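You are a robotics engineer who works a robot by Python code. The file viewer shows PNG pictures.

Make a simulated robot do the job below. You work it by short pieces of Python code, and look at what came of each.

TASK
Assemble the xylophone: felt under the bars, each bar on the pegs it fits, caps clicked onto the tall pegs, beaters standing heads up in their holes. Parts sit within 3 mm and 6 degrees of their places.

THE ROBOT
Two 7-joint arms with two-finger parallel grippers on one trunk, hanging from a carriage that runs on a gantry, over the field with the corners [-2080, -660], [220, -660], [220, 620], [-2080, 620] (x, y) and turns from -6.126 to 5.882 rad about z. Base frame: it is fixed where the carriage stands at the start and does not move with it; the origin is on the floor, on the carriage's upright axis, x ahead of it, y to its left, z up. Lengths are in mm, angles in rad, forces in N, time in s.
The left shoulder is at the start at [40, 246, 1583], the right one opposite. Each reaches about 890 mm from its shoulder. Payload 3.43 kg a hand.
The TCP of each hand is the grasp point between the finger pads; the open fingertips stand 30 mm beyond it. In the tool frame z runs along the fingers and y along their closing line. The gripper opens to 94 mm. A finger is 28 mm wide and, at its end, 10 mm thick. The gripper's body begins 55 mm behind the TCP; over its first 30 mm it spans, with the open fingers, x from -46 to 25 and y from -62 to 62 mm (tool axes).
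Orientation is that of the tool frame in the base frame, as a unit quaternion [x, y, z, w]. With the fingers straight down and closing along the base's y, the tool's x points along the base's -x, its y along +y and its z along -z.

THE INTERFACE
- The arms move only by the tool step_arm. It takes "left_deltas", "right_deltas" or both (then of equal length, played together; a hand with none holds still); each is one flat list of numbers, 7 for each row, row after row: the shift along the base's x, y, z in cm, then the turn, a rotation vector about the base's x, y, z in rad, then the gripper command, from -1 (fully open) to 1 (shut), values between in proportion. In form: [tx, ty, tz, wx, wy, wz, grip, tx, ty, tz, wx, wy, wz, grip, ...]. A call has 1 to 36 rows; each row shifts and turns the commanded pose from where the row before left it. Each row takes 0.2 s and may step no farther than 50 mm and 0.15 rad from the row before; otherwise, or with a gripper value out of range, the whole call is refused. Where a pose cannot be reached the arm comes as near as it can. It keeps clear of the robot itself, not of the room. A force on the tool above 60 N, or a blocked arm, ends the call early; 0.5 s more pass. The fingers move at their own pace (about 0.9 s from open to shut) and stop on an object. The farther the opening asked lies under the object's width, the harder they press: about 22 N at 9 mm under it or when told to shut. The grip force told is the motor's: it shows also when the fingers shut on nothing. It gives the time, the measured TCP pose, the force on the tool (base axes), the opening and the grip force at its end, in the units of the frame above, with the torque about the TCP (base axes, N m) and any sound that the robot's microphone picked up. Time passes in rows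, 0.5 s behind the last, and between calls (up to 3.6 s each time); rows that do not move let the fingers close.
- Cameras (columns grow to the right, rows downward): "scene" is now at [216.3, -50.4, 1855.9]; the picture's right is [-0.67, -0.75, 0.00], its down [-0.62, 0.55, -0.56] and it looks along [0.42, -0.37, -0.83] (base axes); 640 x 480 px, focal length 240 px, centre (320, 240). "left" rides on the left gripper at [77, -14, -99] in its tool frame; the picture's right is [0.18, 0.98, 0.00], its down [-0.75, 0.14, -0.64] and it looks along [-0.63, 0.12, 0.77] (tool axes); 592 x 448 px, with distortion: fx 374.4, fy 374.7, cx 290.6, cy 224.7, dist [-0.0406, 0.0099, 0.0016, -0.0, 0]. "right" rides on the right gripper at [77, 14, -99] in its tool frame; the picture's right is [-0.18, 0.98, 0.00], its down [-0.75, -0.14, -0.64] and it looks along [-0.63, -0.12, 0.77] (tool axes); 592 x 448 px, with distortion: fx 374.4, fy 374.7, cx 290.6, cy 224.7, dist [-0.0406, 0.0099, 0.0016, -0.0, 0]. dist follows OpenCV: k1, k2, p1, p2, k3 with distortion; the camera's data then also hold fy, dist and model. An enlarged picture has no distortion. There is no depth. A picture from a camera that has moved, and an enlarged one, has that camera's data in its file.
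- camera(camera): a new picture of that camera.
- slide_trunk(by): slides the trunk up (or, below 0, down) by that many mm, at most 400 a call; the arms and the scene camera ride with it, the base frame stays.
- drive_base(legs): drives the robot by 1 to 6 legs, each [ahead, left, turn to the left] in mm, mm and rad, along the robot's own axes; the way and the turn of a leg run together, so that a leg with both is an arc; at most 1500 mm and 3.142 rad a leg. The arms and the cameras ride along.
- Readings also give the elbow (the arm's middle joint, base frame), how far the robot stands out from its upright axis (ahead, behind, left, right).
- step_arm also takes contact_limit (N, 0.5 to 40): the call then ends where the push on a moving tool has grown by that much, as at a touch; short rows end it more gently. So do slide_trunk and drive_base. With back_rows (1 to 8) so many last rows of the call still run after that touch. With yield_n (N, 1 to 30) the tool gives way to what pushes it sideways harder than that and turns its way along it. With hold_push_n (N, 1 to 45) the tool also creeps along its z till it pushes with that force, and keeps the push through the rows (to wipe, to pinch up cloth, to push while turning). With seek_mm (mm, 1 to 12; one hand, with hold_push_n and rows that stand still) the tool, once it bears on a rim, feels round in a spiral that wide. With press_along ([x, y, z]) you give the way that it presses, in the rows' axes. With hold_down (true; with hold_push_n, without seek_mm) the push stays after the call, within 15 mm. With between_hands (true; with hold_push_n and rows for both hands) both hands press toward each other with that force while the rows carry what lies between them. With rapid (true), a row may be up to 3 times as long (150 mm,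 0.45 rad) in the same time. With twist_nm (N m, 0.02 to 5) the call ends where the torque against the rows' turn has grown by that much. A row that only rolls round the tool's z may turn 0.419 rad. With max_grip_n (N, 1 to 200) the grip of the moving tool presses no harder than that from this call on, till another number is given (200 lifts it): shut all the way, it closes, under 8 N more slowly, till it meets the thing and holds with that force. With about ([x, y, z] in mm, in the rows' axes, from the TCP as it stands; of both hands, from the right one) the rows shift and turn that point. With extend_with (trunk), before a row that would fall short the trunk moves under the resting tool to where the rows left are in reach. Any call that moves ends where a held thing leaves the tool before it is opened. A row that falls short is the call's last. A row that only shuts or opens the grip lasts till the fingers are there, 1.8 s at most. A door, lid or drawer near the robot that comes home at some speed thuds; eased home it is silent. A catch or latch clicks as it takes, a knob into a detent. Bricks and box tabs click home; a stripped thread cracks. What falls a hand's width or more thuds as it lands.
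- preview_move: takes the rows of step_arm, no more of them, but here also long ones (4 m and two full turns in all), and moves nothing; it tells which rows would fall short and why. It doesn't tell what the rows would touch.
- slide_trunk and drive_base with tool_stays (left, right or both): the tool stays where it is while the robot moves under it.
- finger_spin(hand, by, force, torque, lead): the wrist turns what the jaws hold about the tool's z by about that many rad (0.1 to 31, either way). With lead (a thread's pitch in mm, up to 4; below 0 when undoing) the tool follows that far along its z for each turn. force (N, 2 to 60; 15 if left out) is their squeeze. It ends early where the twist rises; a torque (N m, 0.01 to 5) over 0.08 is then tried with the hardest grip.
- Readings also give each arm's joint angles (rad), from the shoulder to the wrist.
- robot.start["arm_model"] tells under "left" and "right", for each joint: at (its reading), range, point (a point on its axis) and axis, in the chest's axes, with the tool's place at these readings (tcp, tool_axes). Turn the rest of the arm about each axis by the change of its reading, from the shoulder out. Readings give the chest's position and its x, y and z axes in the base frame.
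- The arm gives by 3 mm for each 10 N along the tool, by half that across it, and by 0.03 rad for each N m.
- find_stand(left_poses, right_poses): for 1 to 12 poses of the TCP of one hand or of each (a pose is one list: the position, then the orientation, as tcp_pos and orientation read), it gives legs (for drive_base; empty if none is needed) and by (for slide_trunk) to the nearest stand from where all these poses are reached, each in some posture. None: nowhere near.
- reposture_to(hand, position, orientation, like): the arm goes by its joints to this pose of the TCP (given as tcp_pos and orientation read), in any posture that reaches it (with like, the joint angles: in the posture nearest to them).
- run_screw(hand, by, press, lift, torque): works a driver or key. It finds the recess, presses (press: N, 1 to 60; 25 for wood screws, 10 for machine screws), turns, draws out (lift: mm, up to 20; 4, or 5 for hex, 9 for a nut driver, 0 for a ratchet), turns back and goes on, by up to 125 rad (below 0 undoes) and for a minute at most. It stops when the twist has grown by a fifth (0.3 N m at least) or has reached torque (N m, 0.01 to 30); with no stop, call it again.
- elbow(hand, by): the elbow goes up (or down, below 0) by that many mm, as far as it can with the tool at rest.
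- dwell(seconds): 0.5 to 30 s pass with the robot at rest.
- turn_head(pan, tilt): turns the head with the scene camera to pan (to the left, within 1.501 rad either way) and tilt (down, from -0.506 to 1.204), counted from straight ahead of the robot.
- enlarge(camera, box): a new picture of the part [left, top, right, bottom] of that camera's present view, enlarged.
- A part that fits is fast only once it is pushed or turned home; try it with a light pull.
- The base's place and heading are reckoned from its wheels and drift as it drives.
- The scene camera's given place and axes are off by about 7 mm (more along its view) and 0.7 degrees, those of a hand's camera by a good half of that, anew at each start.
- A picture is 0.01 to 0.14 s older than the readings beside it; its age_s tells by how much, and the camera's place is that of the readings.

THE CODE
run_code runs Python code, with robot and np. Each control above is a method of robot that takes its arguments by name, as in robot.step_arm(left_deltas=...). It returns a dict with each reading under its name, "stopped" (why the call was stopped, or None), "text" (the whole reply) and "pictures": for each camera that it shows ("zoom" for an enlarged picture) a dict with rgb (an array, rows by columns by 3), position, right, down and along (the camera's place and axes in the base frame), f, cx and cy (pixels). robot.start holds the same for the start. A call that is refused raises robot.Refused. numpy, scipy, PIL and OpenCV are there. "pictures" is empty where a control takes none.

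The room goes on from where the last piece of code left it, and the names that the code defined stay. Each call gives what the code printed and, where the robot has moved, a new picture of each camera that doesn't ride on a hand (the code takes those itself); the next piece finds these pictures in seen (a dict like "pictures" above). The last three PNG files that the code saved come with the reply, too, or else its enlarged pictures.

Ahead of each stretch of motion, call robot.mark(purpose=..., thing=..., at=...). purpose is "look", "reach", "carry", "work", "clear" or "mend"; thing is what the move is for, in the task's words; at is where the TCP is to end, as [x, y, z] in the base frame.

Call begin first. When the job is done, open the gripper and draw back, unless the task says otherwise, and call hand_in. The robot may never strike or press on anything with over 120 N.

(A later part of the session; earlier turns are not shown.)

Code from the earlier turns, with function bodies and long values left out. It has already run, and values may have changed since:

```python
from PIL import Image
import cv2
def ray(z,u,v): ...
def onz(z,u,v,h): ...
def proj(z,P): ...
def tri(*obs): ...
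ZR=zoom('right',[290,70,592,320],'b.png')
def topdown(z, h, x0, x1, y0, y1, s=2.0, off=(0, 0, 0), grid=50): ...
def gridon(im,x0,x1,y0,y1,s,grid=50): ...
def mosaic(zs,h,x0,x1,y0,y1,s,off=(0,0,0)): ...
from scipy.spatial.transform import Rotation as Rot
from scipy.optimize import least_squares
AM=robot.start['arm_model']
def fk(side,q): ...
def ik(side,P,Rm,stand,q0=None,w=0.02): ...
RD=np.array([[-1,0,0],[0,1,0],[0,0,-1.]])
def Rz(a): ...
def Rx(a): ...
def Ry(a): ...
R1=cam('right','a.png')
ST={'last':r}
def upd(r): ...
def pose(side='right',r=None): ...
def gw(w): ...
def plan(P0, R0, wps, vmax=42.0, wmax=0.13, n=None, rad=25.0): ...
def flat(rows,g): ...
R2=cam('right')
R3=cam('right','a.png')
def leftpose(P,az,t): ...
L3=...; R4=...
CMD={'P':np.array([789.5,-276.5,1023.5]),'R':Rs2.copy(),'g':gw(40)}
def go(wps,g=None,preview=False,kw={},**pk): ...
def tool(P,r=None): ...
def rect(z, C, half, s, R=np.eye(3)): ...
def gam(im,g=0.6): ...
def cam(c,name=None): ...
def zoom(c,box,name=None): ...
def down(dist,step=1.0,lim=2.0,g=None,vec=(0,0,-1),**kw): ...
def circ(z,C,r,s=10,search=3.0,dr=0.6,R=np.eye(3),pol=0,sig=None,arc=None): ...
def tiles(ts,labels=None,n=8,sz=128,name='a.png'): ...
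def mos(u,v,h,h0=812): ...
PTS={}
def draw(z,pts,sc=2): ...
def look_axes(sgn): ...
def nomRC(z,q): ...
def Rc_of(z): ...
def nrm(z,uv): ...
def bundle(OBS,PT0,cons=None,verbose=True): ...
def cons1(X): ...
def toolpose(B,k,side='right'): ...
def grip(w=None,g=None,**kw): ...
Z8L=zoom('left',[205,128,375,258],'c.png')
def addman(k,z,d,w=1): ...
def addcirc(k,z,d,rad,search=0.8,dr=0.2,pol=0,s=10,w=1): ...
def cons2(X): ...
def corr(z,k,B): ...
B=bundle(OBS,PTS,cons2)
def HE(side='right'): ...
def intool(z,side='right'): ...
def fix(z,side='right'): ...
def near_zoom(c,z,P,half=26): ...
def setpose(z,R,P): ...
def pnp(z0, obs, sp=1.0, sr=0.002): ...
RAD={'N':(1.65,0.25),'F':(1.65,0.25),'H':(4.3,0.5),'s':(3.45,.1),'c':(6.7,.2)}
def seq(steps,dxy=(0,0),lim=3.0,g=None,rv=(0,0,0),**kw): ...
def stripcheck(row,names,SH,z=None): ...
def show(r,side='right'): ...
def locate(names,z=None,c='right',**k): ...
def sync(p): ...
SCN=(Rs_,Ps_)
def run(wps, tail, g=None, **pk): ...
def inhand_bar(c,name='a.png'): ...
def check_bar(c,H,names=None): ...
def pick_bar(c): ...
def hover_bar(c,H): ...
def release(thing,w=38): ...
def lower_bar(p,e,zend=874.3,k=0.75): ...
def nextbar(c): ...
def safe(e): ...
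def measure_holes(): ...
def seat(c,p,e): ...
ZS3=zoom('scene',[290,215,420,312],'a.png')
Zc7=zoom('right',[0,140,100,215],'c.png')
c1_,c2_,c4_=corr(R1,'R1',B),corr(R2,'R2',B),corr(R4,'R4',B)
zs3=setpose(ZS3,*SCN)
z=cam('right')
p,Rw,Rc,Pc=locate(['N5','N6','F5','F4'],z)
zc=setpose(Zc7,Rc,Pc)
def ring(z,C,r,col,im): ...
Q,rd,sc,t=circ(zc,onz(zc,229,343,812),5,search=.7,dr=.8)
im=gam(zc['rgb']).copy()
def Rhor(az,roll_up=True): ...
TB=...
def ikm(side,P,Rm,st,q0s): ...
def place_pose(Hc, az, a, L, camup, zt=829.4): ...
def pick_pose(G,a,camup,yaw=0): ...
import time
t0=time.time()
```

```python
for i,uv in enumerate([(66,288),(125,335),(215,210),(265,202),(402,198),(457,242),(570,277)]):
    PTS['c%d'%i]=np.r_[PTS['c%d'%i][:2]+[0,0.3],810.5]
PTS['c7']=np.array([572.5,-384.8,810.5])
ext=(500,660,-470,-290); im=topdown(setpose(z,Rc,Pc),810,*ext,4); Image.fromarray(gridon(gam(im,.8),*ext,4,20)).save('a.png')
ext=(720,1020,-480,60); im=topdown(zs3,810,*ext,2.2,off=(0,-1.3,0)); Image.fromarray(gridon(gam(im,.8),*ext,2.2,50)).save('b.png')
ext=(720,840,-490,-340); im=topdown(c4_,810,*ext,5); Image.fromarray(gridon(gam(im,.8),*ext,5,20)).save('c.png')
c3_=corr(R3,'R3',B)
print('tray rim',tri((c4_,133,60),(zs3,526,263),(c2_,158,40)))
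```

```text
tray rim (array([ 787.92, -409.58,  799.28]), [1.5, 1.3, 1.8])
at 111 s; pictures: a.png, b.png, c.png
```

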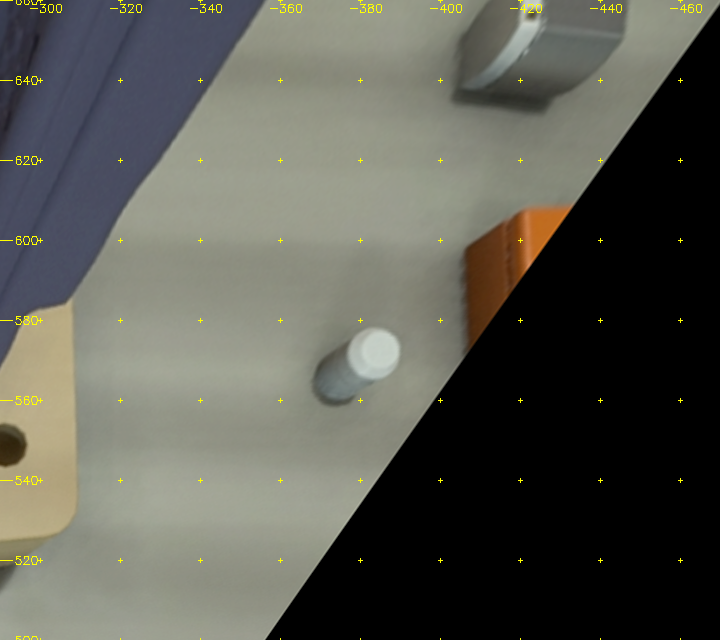

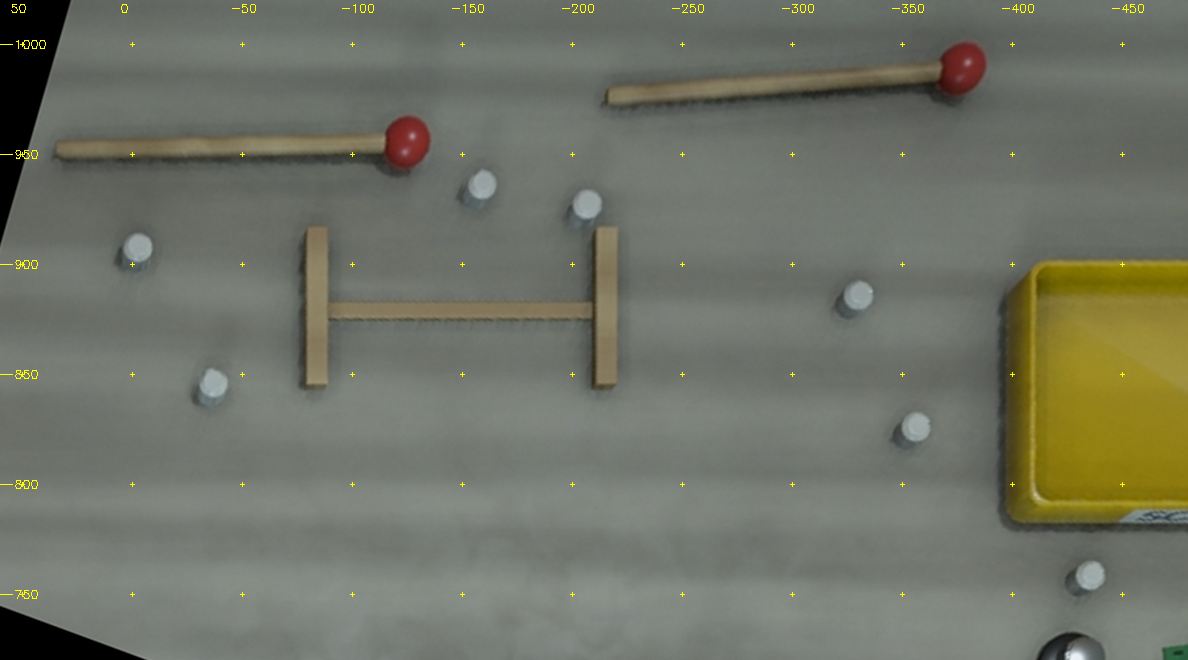

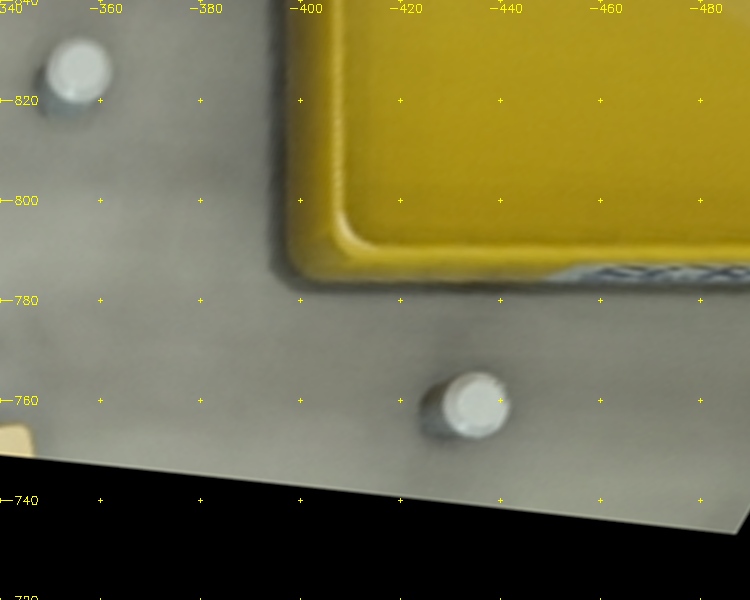

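```python
OFF=np.array([0.4,0.5,-0.3])
def inhand_cap(ztop):
    zz=intool(zoom('right',[245,105,345,180]))
    P,rd,sc,t=circ(zz,(0,0,ztop),4.7,s=16,search=3.5,dr=0.25); print('cap in hand',P,rd)
    return P,t,zz
def pick_cap(n,yaw=0.03,dx=0,w=24,zc=888):
    Rg=Rz(yaw)@RD; P=np.r_[PTS[n][:2],833.2]-OFF-Rg@[dx,0,0]
    robot.mark(purpose='reach',thing='cap',at=P.tolist())
    up=CMD['P'].copy(); up[2]=max(up[2],903)
    run([(up,None),(np.r_[P[:2],zc],Rg),(P,None)],[6,3,1.5],g=gw(w),rad=22)
def close_cap():
    r=grip(g=1.0); assert 10<r['right_gripper_width']<15
    return inhand_cap(pose()[0][2]*.5+(CMD['P'][2]+OFF[2])*.5-810.7)
pick_cap('c7')
R20=cam('right','a.png')
Pc_,t,zz=close_cap()
Image.fromarray(gam(zz['rgb'])).save('b.png'); tiles([t],n=1,sz=250,name='c.png')
```

```text
t 113.9 right [ 571.8 -383.9  834.8] rv [0.0, 0.0, 0.03] w 23.9 gf 0.1 F [-0.3, 0.6, 0.0] T [-0.01, 0.04, -0.04] chest z 1501.6
t 114.8 right [ 571.7 -384.4  835. ] rv [0.0, 0.0, 0.03] w 12.0 gf 22.3 F [-1.1, 0.1, -0.6] T [0.0, 0.03, 0.0] chest z 1501.6
cap in hand [ 3.22 -1.25 23.4 ] 4.818219381880336
at 115 s; pictures: scene, a.png, b.png, c.png
```

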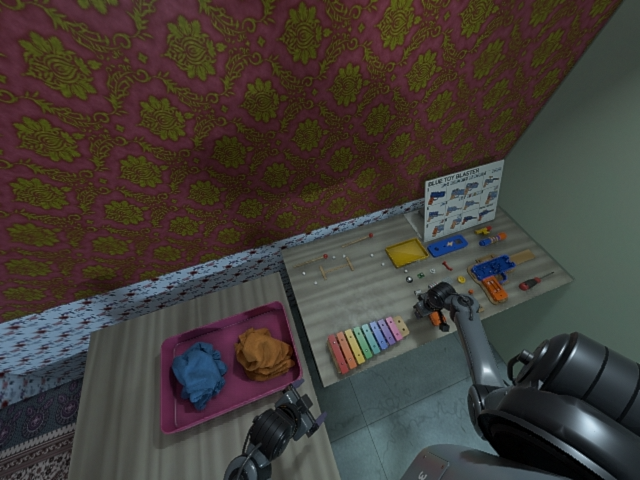

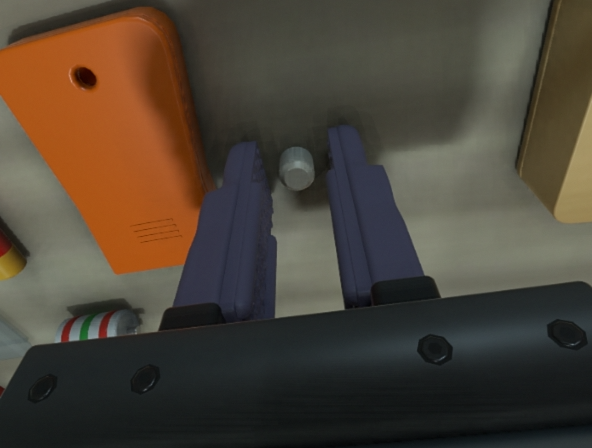

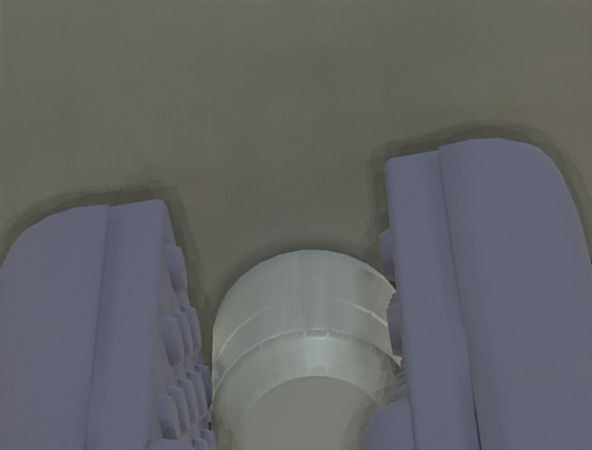

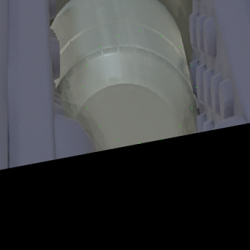

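```python
def inhand_cap(ztop,x0=0):
    zz=intool(zoom('right',[247,133,347,208]))
    Pb,rb,sc,tb=circ(zz,(x0,0,ztop+11.8),6.5,s=16,search=3.0,dr=0.05,arc=(-np.pi/2-0.9,-np.pi/2+0.9))
    P,rd,sc,t=circ(zz,(Pb[0],0,ztop),4.7,s=16,search=1.2,dr=0.25)
    print('cap in hand',P,round(rd,2),'bottom',Pb)
    return np.array([Pb[0],0,ztop]),[t,tb],zz
CP,t,zz=inhand_cap(23.4)
tiles(t,n=2,sz=250,name='c.png')
def hover_cap(i,CP,yaw=0.03):
    Rp=Rz(yaw)@RD; P=PTS['F%d'%i]-Rp@CP-OFF; P[2]=850.6+2.5+12+CP[2]-OFF[2]
    robot.mark(purpose='carry',thing='cap',at=[P[0],P[1],879])
    up=CMD['P'].copy(); up[2]=P[2]+14
    run([(up,None),(P+[0,0,15],Rp),(P,None)],[3,2],rad=22)
def check_cap(i,CP,left=True):
    z=cam('right'); names=['N%d'%j for j in range(max(0,i-2),min(8,i+3))]+['F%d'%j for j in (i-3,i-2,i-1,i+1,i+2,i+3) if 0<=j<8 and j not in CAPPED]
    Rt,Tt=HE(); z0=fix(z); Rw=Rc_of(z0)@Rt.T; p=z0['position']-Rw@Tt+WSH; w=ST['last']['right_gripper_width']; vis=[]
    for n in names:
        q=(PTS[n]-p)@Rw; s=Tt+(q-Tt)*np.linspace(0,1,150)[:,None]
        hid=((abs(s[:,0])<16)&(s[:,2]<32)&(abs(s[:,1])<w/2+np.where(s[:,2]>9,12,19))).any()
        if not hid: vis.append(n)
    C2,t,zz=inhand_cap(CP[2],CP[0])
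    p,Rw,_,_=locate(vis,z,extra=t)
    W=p+Rw@(C2+[0,0,12]); e=W-PTS['F%d'%i]
    print('tcp',p,Rot.from_matrix(Rw@RD.T).as_rotvec()*1000,'act-cmd',p-CMD['P'],'cap bottom - peg tip',e)
    Image.fromarray(draw(setpose(zoom('right',[160,20,440,232]),Rw@Rt,p+Rw@Tt),{n:PTS[n] for n in PTS if n[0] in 'NF'},sc=1.3)).save('a.png')
    if left:
        zl=LEFT(near_zoom('left',LEFT(Lref),PTS['F%d'%i],37)); im=gam(zl['rgb'],.75).copy()
        ring(zl,W,6.5,(0,255,0),im); ring(zl,PTS['F%d'%i],1.5,(255,0,0),im); ring(zl,PTS['F%d'%i]-[0,0,7.6],2.5,(255,0,0),im); Image.fromarray(im).save('b.png')
    return p,e,C2
CAPPED=set(); WSH=np.zeros(3); Lref=L3
LEFT=lambda z: corr(z,'L3',B)
hover_cap(7,CP)
p,e,CP=check_cap(7,CP)
```

```text
cap in hand [-1.34 -0.14 23.4 ] 4.83 bottom [-0.83  0.03 35.2 ]
t 117.1 right [ 577.3 -248.4  887.8] rv [0.0, 0.0, 0.03] w 12.0 gf 21.7 F [-0.1, -0.3, -0.6] T [0.04, 0.03, 0.06] chest z 1501.6
cap in hand [-1.07 -0.02 23.4 ] 4.54 bottom [-0.85  0.02 35.2 ]
pnp [-0.24  0.91 -1.6   0.29  0.71  1.83] res {'N7': 0.21, 'F4': 0.05, 'F5': 0.01, 'F6': 0.16}
tcp [ 577.67 -248.2   889.08] [-3.11  0.8  29.85] act-cmd [-0.74 -0.29  0.28] cap bottom - peg tip [-1.15 -0.9   3.08]
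at 117 s; pictures: scene, c.png, a.png, b.png
```

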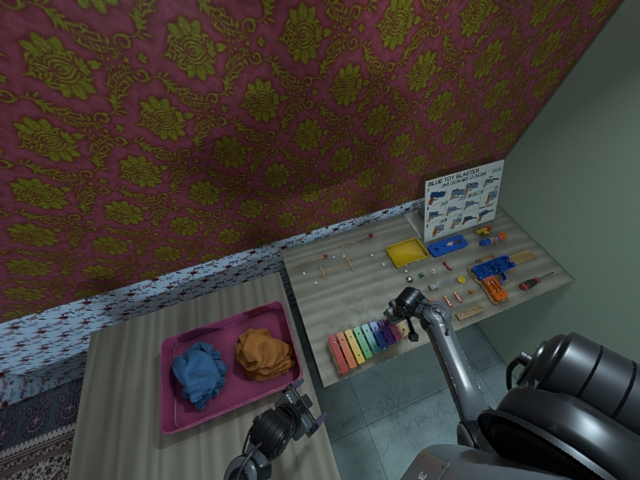

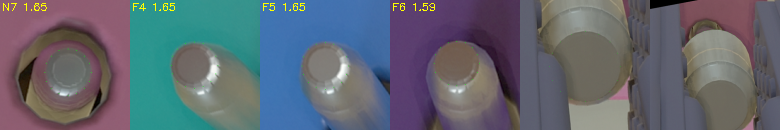

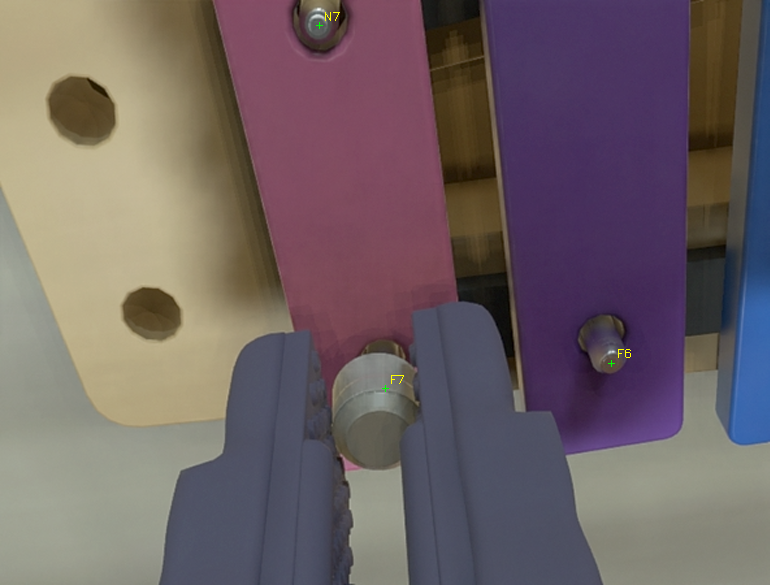

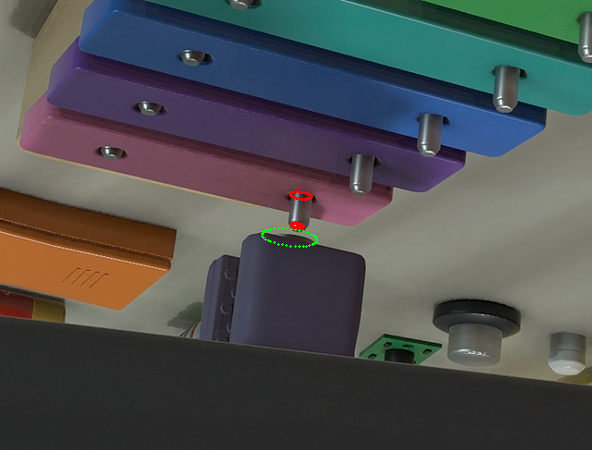

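```python
robot.mark(purpose='work',thing='cap',at=[579,-247.3,879])
r=seq([0.7,1.2,1.2,1.2,1.2,1.2,1,1,1,1],-0.9*e[:2],5.0)
p,e,CP=check_cap(7,CP)
```

```text
t 119.7 right [ 579.7 -248.8  882. ] rv [0.0, 0.0, 0.03] w 12.0 gf 22.2 F [-0.2, 0.8, 0.2] T [0.04, 0.01, -0.01] chest z 1501.5
  > stopped in row 10 (right hand): the force on the tool changed by as much as was asked; the commanded pose now lies on the row's line, as far along as the tool got
cap in hand [-1.04 -0.02 23.4 ] 4.52 bottom [-0.81  0.01 35.2 ]
pnp [-0.73  0.72 -1.44 -0.13  0.88  1.36] res {'N7': 0.1, 'F4': 0.05, 'F5': 0.11, 'F6': 0.09}
tcp [ 579.75 -247.23  880.6 ] [-2.49  1.23 31.18] act-cmd [ 0.31 -0.12 -1.4 ] cap bottom - peg tip [ 0.87  0.1  -5.4 ]
at 120 s; pictures: scene, c.png, a.png, b.png
```

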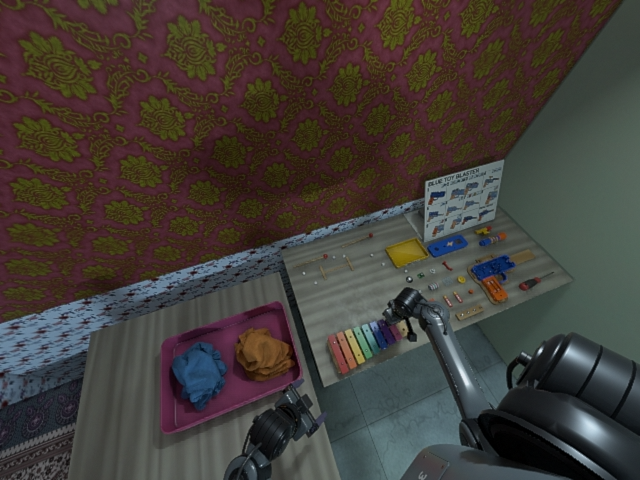

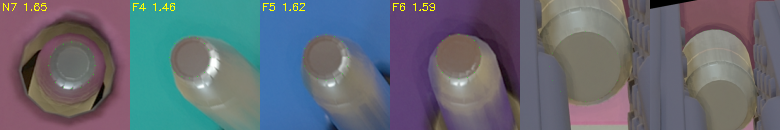

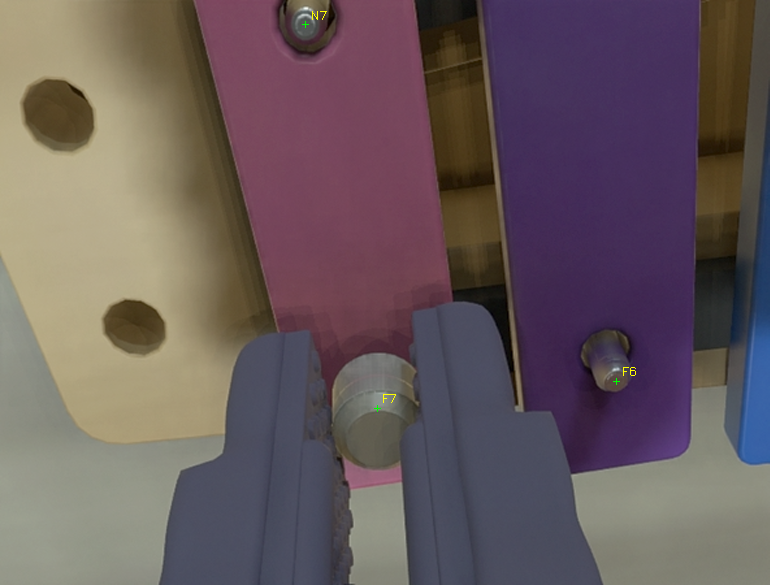

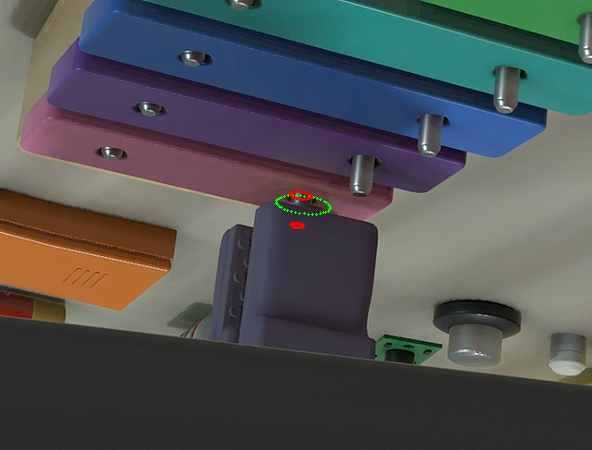

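```python
r=upd(robot.step_arm(right_deltas=flat(np.zeros((4,6)),1.0),hold_push_n=15)); show(r)
p,e,CP=check_cap(7,CP)
```

```text
t 120.7 right [ 579.8 -248.6  879.8] rv [-0.002, 0.002, 0.032] w 12.0 gf 21.8 F [-4.5, 0.0, 15.1] T [0.0, 0.14, 0.03] chest z 1501.7
  > heard: snap
cap in hand [-1.12 -0.04 23.4 ] 4.52 bottom [-0.83  0.01 35.2 ]
pnp [ 0.11 -0.05 -0.69 -0.53  0.27  1.63] res {'N7': 0.12, 'F4': 0.03, 'F5': 0.08, 'F6': 0.07}
tcp [ 579.52 -247.35  879.1 ] [-3.76  2.06 32.12] act-cmd [ 0.08 -0.24 -2.9 ] cap bottom - peg tip [ 0.64 -0.07 -6.9 ]
at 121 s; pictures: scene, c.png, a.png, b.png
```

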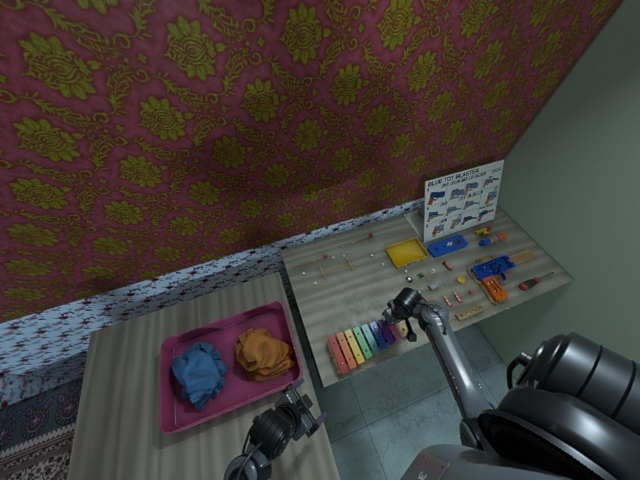

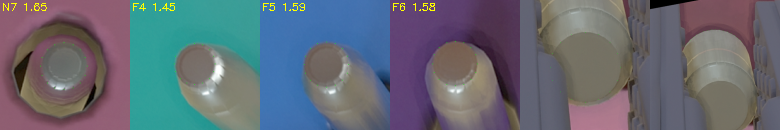

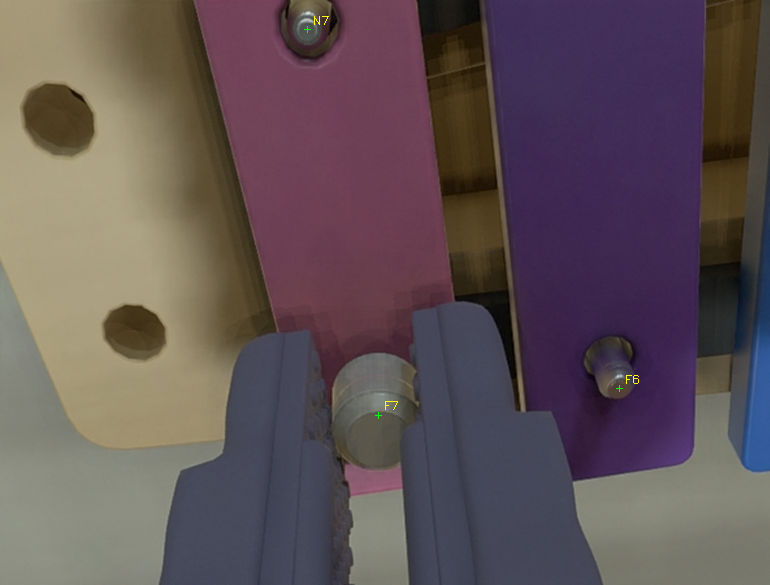

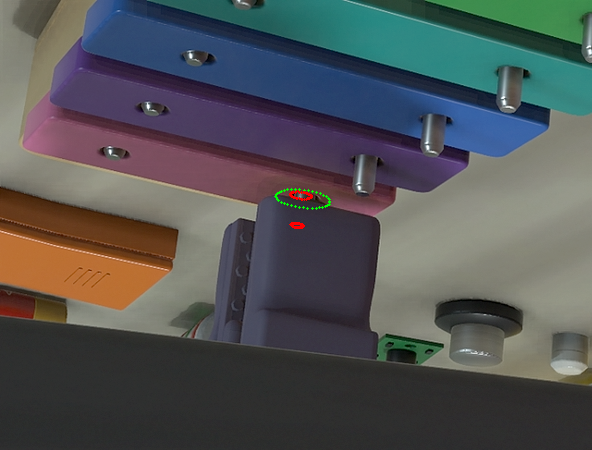

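```python
r=upd(robot.step_arm(right_deltas=flat(np.zeros((4,6)),1.0),hold_push_n=2,press_along=[0,0,1])); show(r)
p,e,CP=check_cap(7,CP)
```

```text
t 121.7 right [ 578.5 -247.6  882.8] rv [-0.002, -0.002, 0.03] w 12.0 gf 21.6 F [0.0, -0.4, -3.9] T [-0.04, -0.03, 0.02] chest z 1501.5
cap in hand [-1.13 -0.04 23.4 ] 4.51 bottom [-0.77 -0.03 35.2 ]
pnp [ 0.21  0.38 -1.02 -1.27  0.34  3.86] res {'N7': 0.39, 'F4': 0.14, 'F5': 0.23, 'F6': 0.16}
tcp [ 579.56 -246.06  882.45] [-3.83 -0.23 34.24] act-cmd [0.12 1.05 0.45] cap bottom - peg tip [ 0.7   1.22 -3.55]
at 122 s; pictures: scene, c.png, a.png, b.png
```

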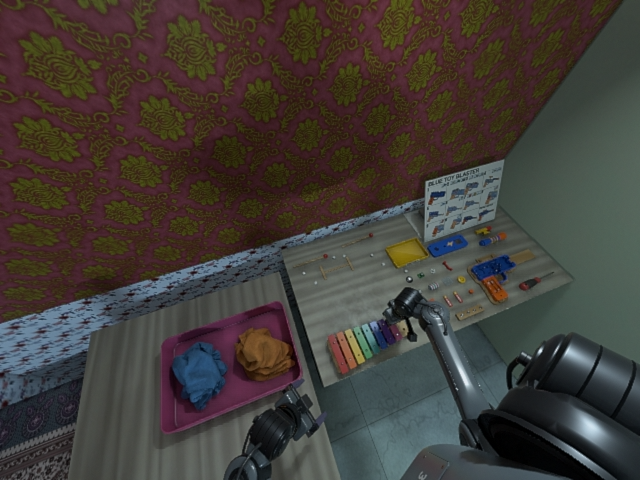

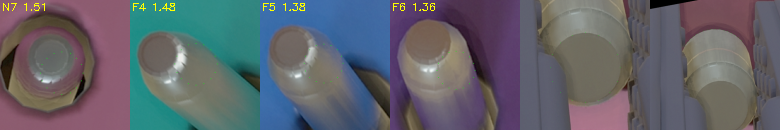

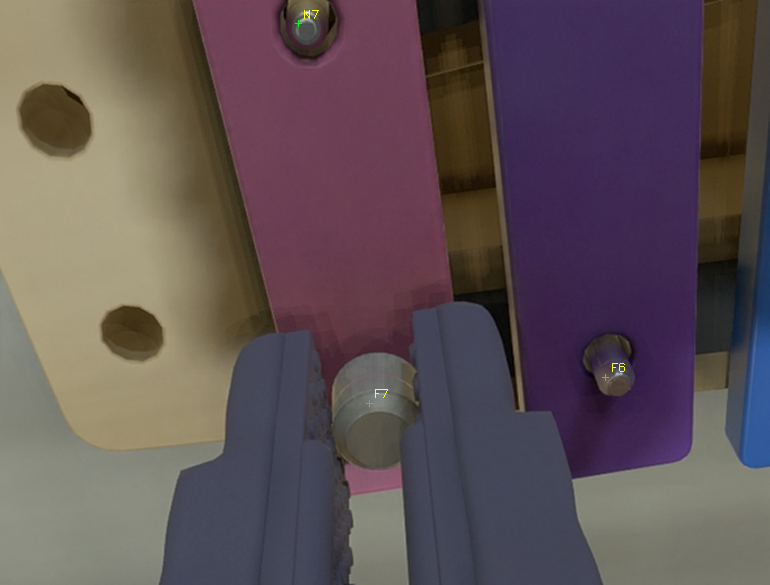

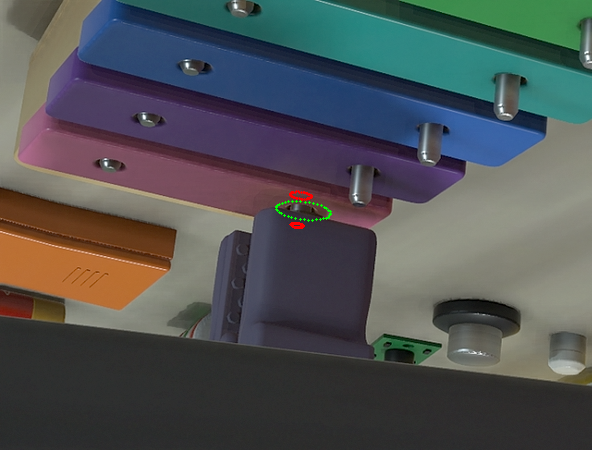

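```python
r=seq([1,1,0.8,0.6,0.5,0.4,0.4,0.4,0.4],(0,0),4.5)
p,e,CP=check_cap(7,CP)
```

```text
t 124.2 right [ 580.7 -248.9  880.4] rv [-0.002, 0.0, 0.03] w 12.0 gf 22.0 F [0.3, 0.3, 0.2] T [-0.06, -0.02, -0.02] chest z 1501.5
  > stopped in row 9 (right hand): the force on the tool changed by as much as was asked; the commanded pose now lies on the row's line, as far along as the tool got
cap in hand [-0.75 -0.18 23.4 ] 4.45 bottom [-0.53  0.07 35.2 ]
pnp [ 0.2   0.27 -0.1   0.81 -0.02  0.3 ] res {'N7': 0.07, 'F4': 0.09, 'F5': 0.02, 'F6': 0.13}
tcp [ 579.69 -247.44  879.37] [-3.15  0.97 29.9 ] act-cmd [ 0.25 -0.33 -1.03] cap bottom - peg tip [ 0.54 -0.15 -6.62]
at 124 s; pictures: scene, c.png, a.png, b.png
```

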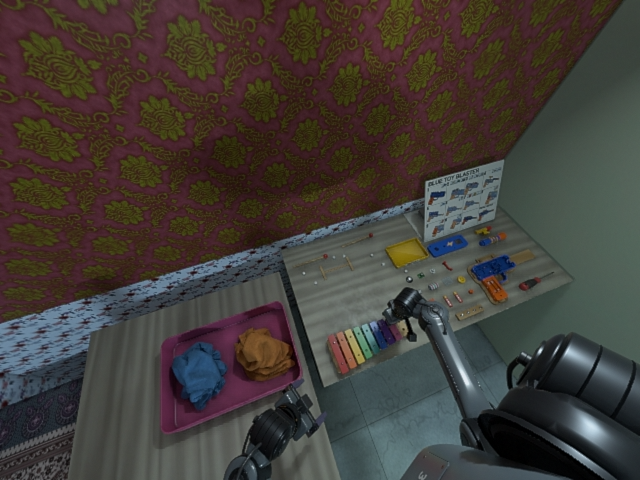

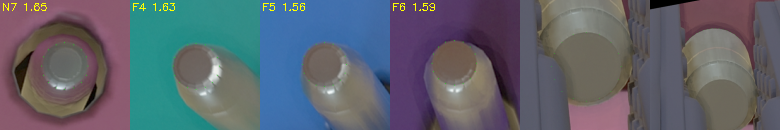

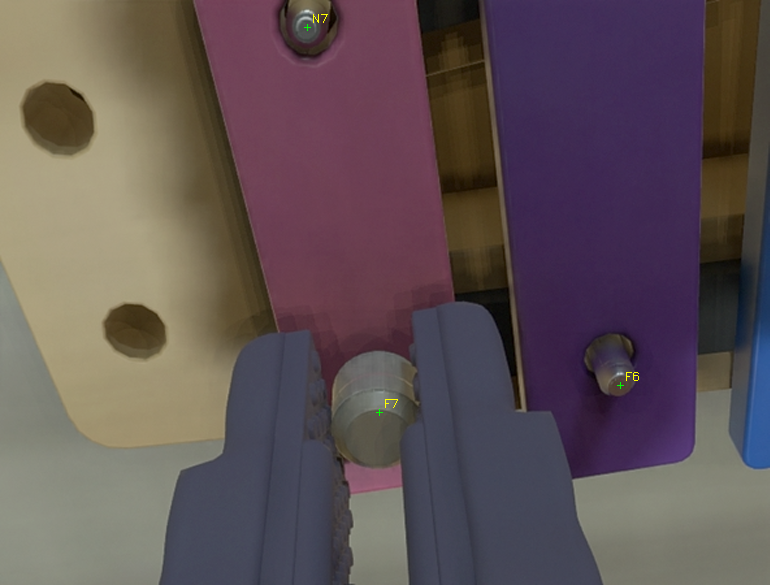

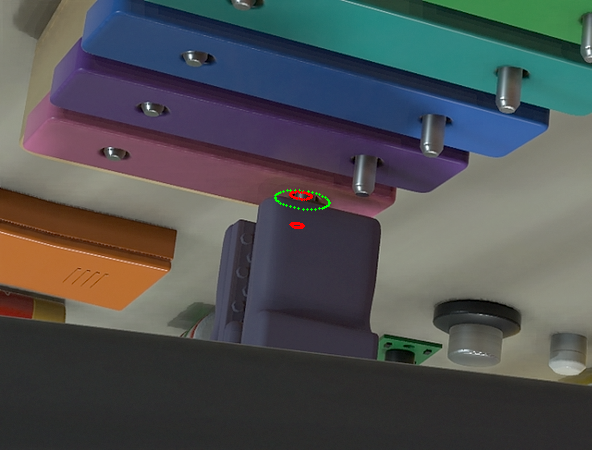

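```python
CAPPED.add(7); CMD['P']=np.array([579.6,-247.5,879.8])
release('cap',w=24)
Pl,Rl=pose('left')
PL2,RL2=leftpose(Pl+[0,0,100],-71-11,33)
rr=plan(CMD['P'],CMD['R'],[(CMD['P']+[0,0,50],None)],n=5); rl=plan(Pl,Rl,[(PL2,RL2)],n=5)
pv=robot.preview_move(left_deltas=flat(rl,-1),right_deltas=flat(rr,CMD['g'])); print(pv['text'])
if 'every row' not in pv['text']:
    for az,t in [(-78,30),(-71,33),(-71,27),(-65,30)]:
        P_,R_=leftpose(Pl+[0,0,100],az,t); print(az,t,robot.preview_move(left_deltas=flat(plan(Pl,Rl,[(P_,R_)],n=5),-1))['text'][:250])
```

```text
t 125.0 right [ 582.  -248.   880.2] rv [-0.002, -0.002, 0.03] w 23.7 gf 0.1 F [0.2, 0.0, 0.0] T [-0.01, 0.01, 0.02] chest z 1501.6
every row is in reach
at 125 s; pictures: scene
```

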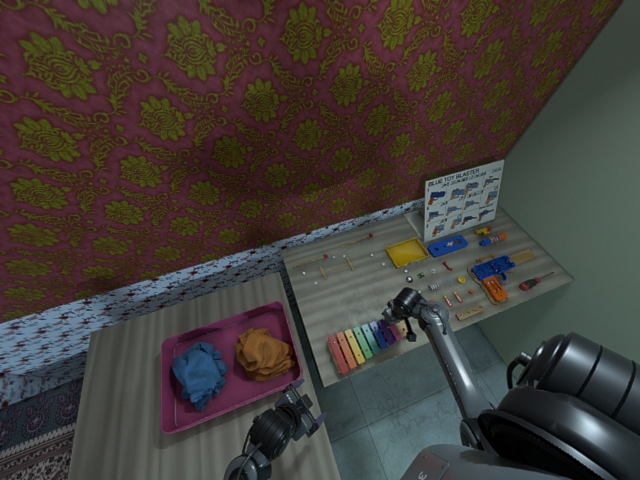

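```python
r=upd(robot.step_arm(left_deltas=flat(rl,-1),right_deltas=flat(rr,CMD['g']))); show(r); show(r,'left'); print(r['left_joint angles'])
assert not r['stopped'] and 'out of reach' not in r['text']
Ra=cam('right')
robot.mark(purpose='reach',thing='cap',at=[640,-235,930])
r=upd(robot.drive_base(legs=[[-39,-74,0.24]])); show(r); show(r,'left'); print(r['robot x, y, heading'],r['chest position'])
r=upd(robot.slide_trunk(by=-155,tool_stays='right')); show(r); show(r,'left'); print(r['right_joint angles'],r['right_elbow'],r['left_elbow'])
R21=cam('right','a.png'); L21=cam('left','b.png')
```

```text
t 128.3 right [ 579.2 -247.   929.6] rv [-0.002, -0.002, 0.03] w 23.7 gf 0.1 F [0.1, 0.8, -0.7] T [0.01, 0.01, -0.04] chest z 1501.4
t 128.3 left [ 448.   124.9 1066.7] rv [-0.406, -0.4722, -1.3901] w 93.9 gf 0.2 F [-0.6, 0.1, 0.1] T [-0.03, 0.02, 0.01] chest z 1501.4
[0.529, 0.569, -1.185, 2.093, -1.168, -0.538, 0.806]
t 129.8 right [ 638.9 -236.   928. ] rv [-0.002, 0.0, 0.2629] w 23.7 gf 0.1 F [-0.2, -0.4, -1.1] T [0.02, -0.01, -0.01] chest z 1501.0
t 129.8 left [ 423.3   94.6 1065.1] rv [-0.3422, -0.5036, -1.1622] w 93.9 gf 0.0 F [-1.0, 0.1, 0.8] T [0.03, 0.01, -0.02] chest z 1501.0
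[217.4, -33.1, 0.596] [217.3, -29.8, 1501.0]
t 130.6 right [ 639.1 -236.1  928.3] rv [-0.004, -0.002, 0.2629] w 23.7 gf 0.1 F [-0.7, 0.4, -0.1] T [-0.02, 0.01, -0.03] chest z 1495.6
  > right hand out of reach, approached as far as the arm can: row 1
t 130.6 left [ 423.7   94.4 1061.3] rv [-0.34, -0.5057, -1.1621] w 93.9 gf 0.0 F [0.6, -0.1, 0.4] T [0.01, 0.0, 0.02] chest z 1495.6
  > right hand out of reach, approached as far as the arm can: row 1
[-0.264, -0.229, 0.84, 1.876, -0.848, -1.51, 0.319] [303.5, -205.4, 1164.8] [156.5, 417.8, 1238.3]
at 131 s; pictures: scene, a.png, b.png
```

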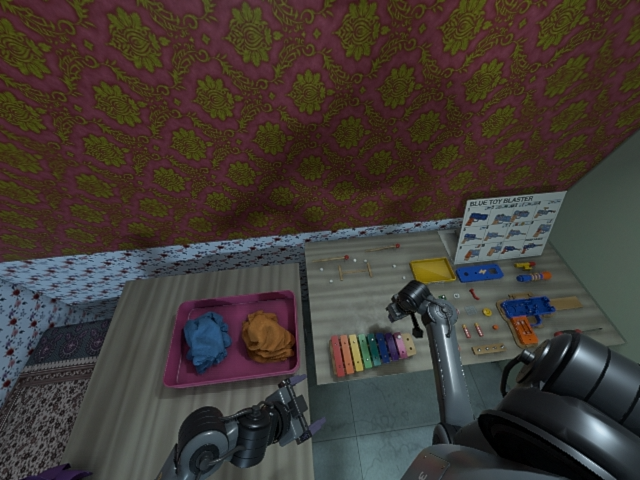

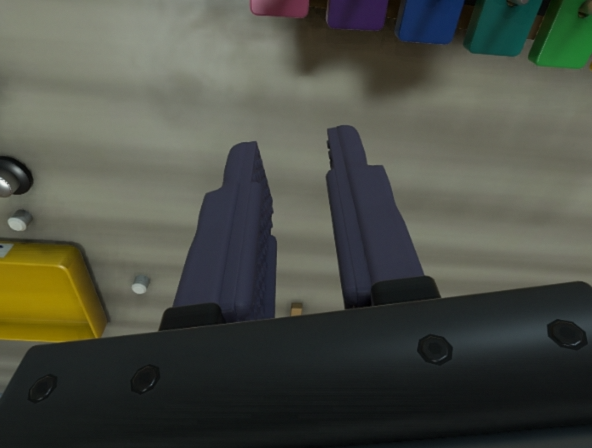

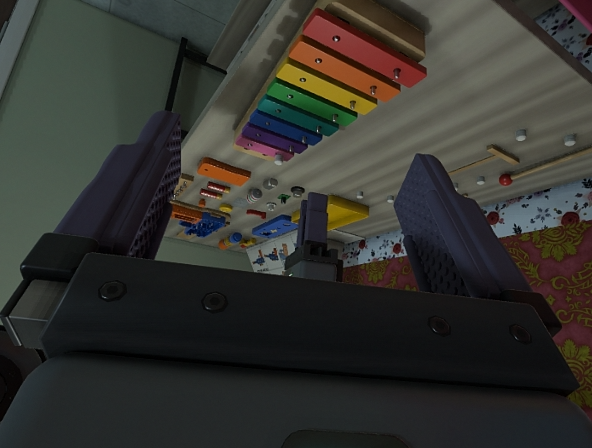

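```python
PTS['K7']=PTS['F7']+[0,0,5.6]; RAD['K']=(4.7,0.2)
zr=fix(R21)
for n,uv in dict(c5=(138,287),c6=(16,223)).items():
    C=onz(zr,*uv,810.5); Q,rd,sc,t=circ(zr,C,6.6,search=2,dr=.2,pol=-1); print(n,Q-PTS[n])
ZL21=zoom('left',[225,0,445,170]); zl=fix(ZL21,'left')
Image.fromarray(draw(zl,{n:PTS[n] for n in PTS if n[0] in 'NFKH'})).save('b.png')
print(onz(zr,516,3,850.6)-PTS['F4'])
CMD['P'],CMD['R']=pose(); CMD['R']=Rz(0.2629)@RD
print(go([((846,-45,1045),Rz(0.3)@RD)],preview=True))
```

```text
c5 [-0.68 -0.59  0.  ]
c6 [-0.45 -0.23  0.  ]
[ 3.14 -3.6  -0.03]
every row is in reach
at 131 s; pictures: scene, b.png
```

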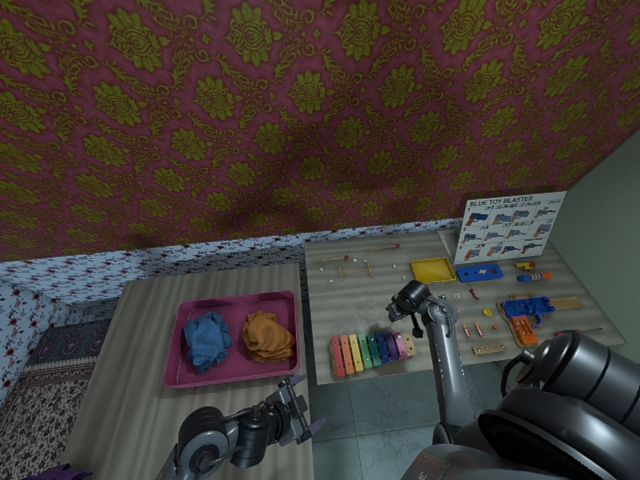

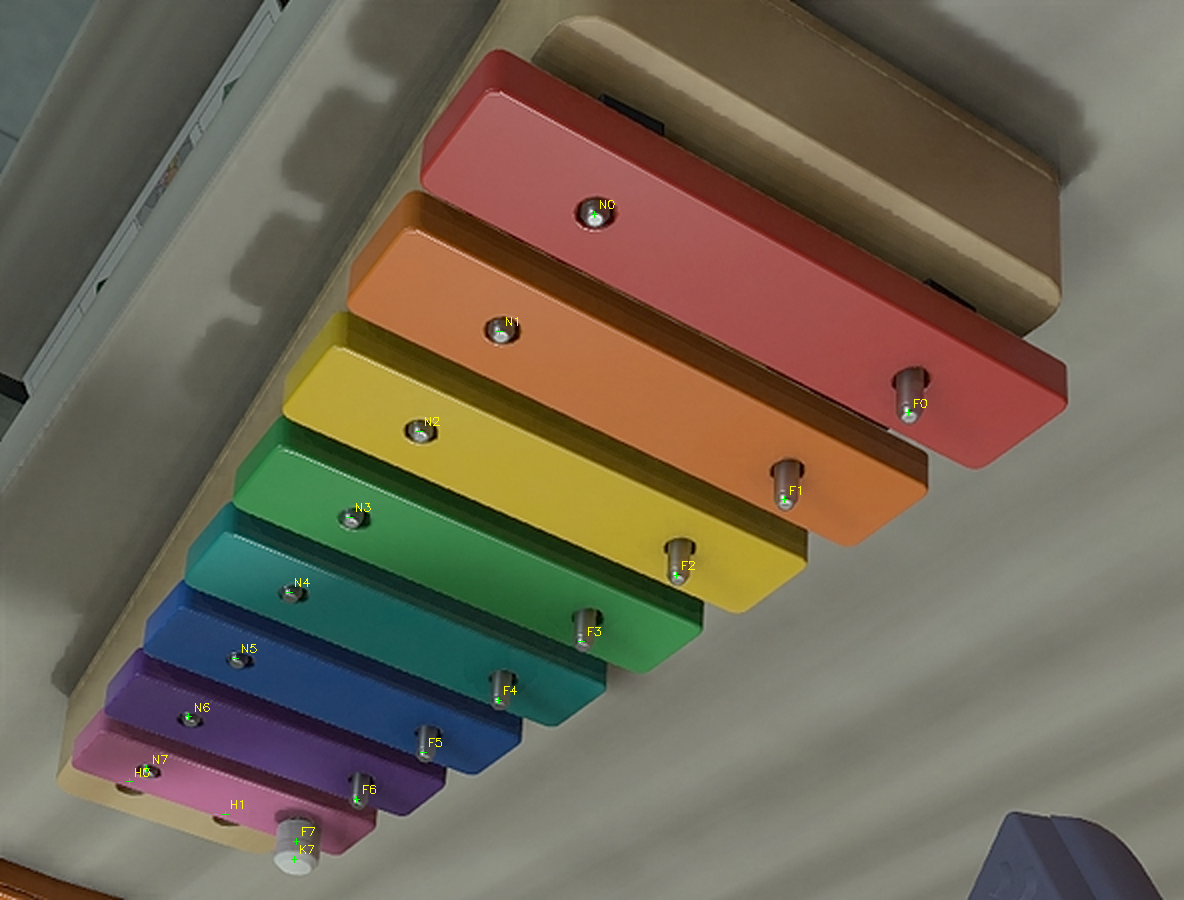

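```python
robot.mark(purpose='reach',thing='cap',at=[845,-37,833])
r=go([((845,-37.5,1030),Rz(0.03)@RD)])
z0=r['chest position'][2]
r=upd(robot.slide_trunk(by=-150)); show(r); show(r,'left'); print(r['right_joint angles'],r['right_elbow'],r['left_elbow'])
assert not r['stopped']
R22=cam('right','a.png'); zr=fix(R22)
Rt,Tt=HE(); Rw=Rc_of(zr)@Rt.T; pc=zr['position']-Rw@Tt; print(pc, Rot.from_matrix(Rw@RD.T).as_rotvec()*1000)
ts=[]
for n in ('c1','c0','c2'):
    zz=fix(near_zoom('right',zr,PTS[n],37)); Q,rd,sc,t=circ(zz,PTS[n]+[0,0,.3],4.7,search=2.5,dr=.2); print(n,Q-PTS[n]); ts.append(t)
tiles(ts,n=3,sz=180,name='c.png'); L22=cam('left','b.png')
```

```text
t 132.8 right [ 844.9  -36.3 1031.1] rv [-0.006, 0.0, 0.032] w 23.7 gf 0.2 F [0.1, -0.3, -0.3] T [0.0, 0.0, -0.04] chest z 1495.6
   cmd [ 845.   -37.5 1030. ] [0.0, 0.0, 0.03] 9 rows
t 135.2 right [844.9 -36.3 883. ] rv [-0.004, 0.0, 0.034] w 23.7 gf 0.1 F [-0.3, 0.2, -0.4] T [0.01, -0.01, -0.02] chest z 1345.5
t 135.2 left [422.5  95.6 910.9] rv [-0.34, -0.5057, -1.1621] w 93.9 gf 0.1 F [-0.5, -0.2, -0.2] T [-0.01, 0.01, -0.04] chest z 1345.5
[0.332, 0.017, 0.393, 1.442, -0.559, -1.787, 0.735] [513.5, -146.7, 1035.8] [157.2, 419.7, 1093.0]
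[844.51 -36.51 882.26] [-5.75 -1.07 30.55]
c1 [ 0.11 -0.15  0.3 ]
c0 [ 0.37 -1.57  0.3 ]
c2 [ 0.29 -0.71  0.3 ]
at 135 s; pictures: scene, a.png, c.png, b.png
```

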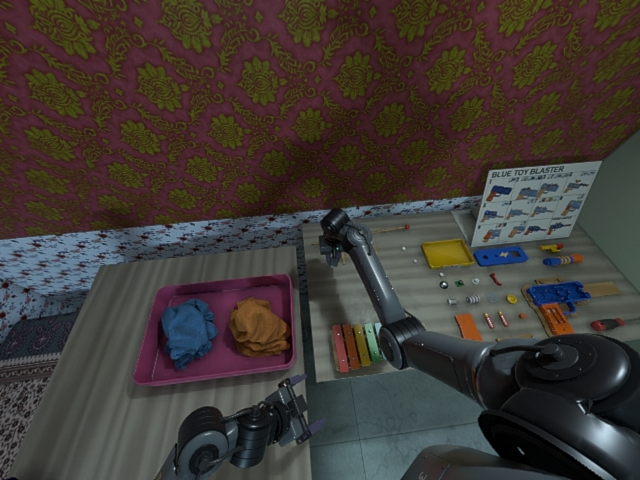

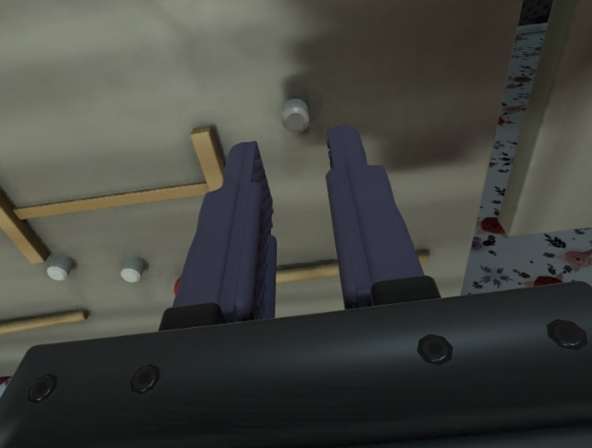

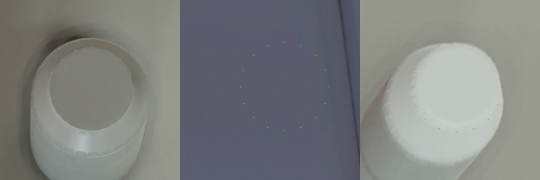

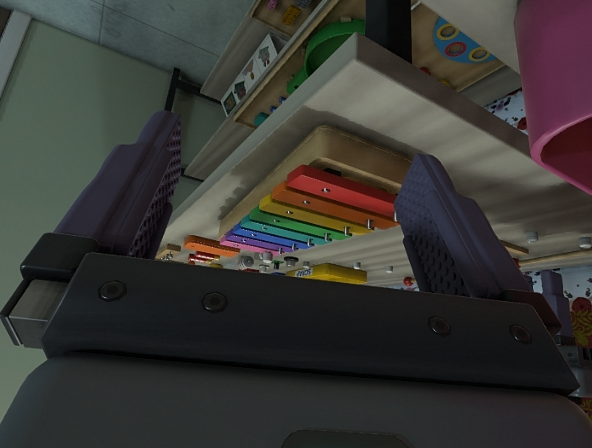

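```python
OFF=np.array([0.,0,0]); CMD['P']=np.array([844.7,-36.5,882.0]); CMD['R']=Rx(-0.004)@Rz(0.032)@RD
Lref=L22; LEFT=lambda z: fix(z,'left')
run([(np.r_[PTS['c1'][:2],833.2],Rz(0.03)@RD)],[6,3,1.5],vmax=25)
def close_cap(x0=0):
    r=grip(g=1.0); assert 10<r['right_gripper_width']<15
    zc=fix(cam('right')); Rt,Tt=HE(); pz=(zc['position']-Rc_of(zc)@Rt.T@Tt)[2]
    zt=(pose()[0][2]+pz+CMD['P'][2]+OFF[2])/3-810.9
    return inhand_cap(zt,x0)
CP,t,zz=close_cap()
print(robot.preview_move(right_deltas=flat(plan(CMD['P'],CMD['R'],[(CMD['P']+[0,0,70],None),((585,-16,903),None),((585,-16,879),None)]),1))['text'])
hover_cap(0,CP)
p,e,CP=check_cap(0,CP); print(ST['last']['right_joint angles'])
```

```text
t 136.8 right [845.  -37.1 831.5] rv [0.002, 0.002, 0.032] w 23.7 gf 0.1 F [0.0, -0.4, 1.4] T [-0.02, 0.01, 0.02] chest z 1345.4
t 137.8 right [845.  -37.  831.5] rv [0.004, 0.002, 0.032] w 12.0 gf 21.7 F [0.1, -0.1, 0.0] T [0.0, 0.01, -0.02] chest z 1345.4
cap in hand [-2.13 -0.18 21.57] 4.81 bottom [-1.7  -0.02 33.37]
every row is in reach
t 140.7 right [584.8 -14.7 885.4] rv [0.004, 0.002, 0.032] w 12.0 gf 21.9 F [0.2, -0.1, 0.5] T [0.03, -0.03, -0.03] chest z 1345.3
cap in hand [-1.89  0.01 21.57] 4.52 bottom [-1.75 -0.03 33.37]
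pnp [-0.65  1.37 -0.46  0.68  0.47 -0.07] res {'F2': 0.08, 'F3': 0.06}
tcp [583.27 -14.53 885.27] [ 2.03  0.68 29.81] act-cmd [-0.18  1.64 -1.4 ] cap bottom - peg tip [-0.15  1.71  1.  ]
[-0.332, -0.143, 0.026, 2.15, -0.482, -1.84, 0.962]
at 141 s; pictures: scene, c.png, a.png, b.png
```

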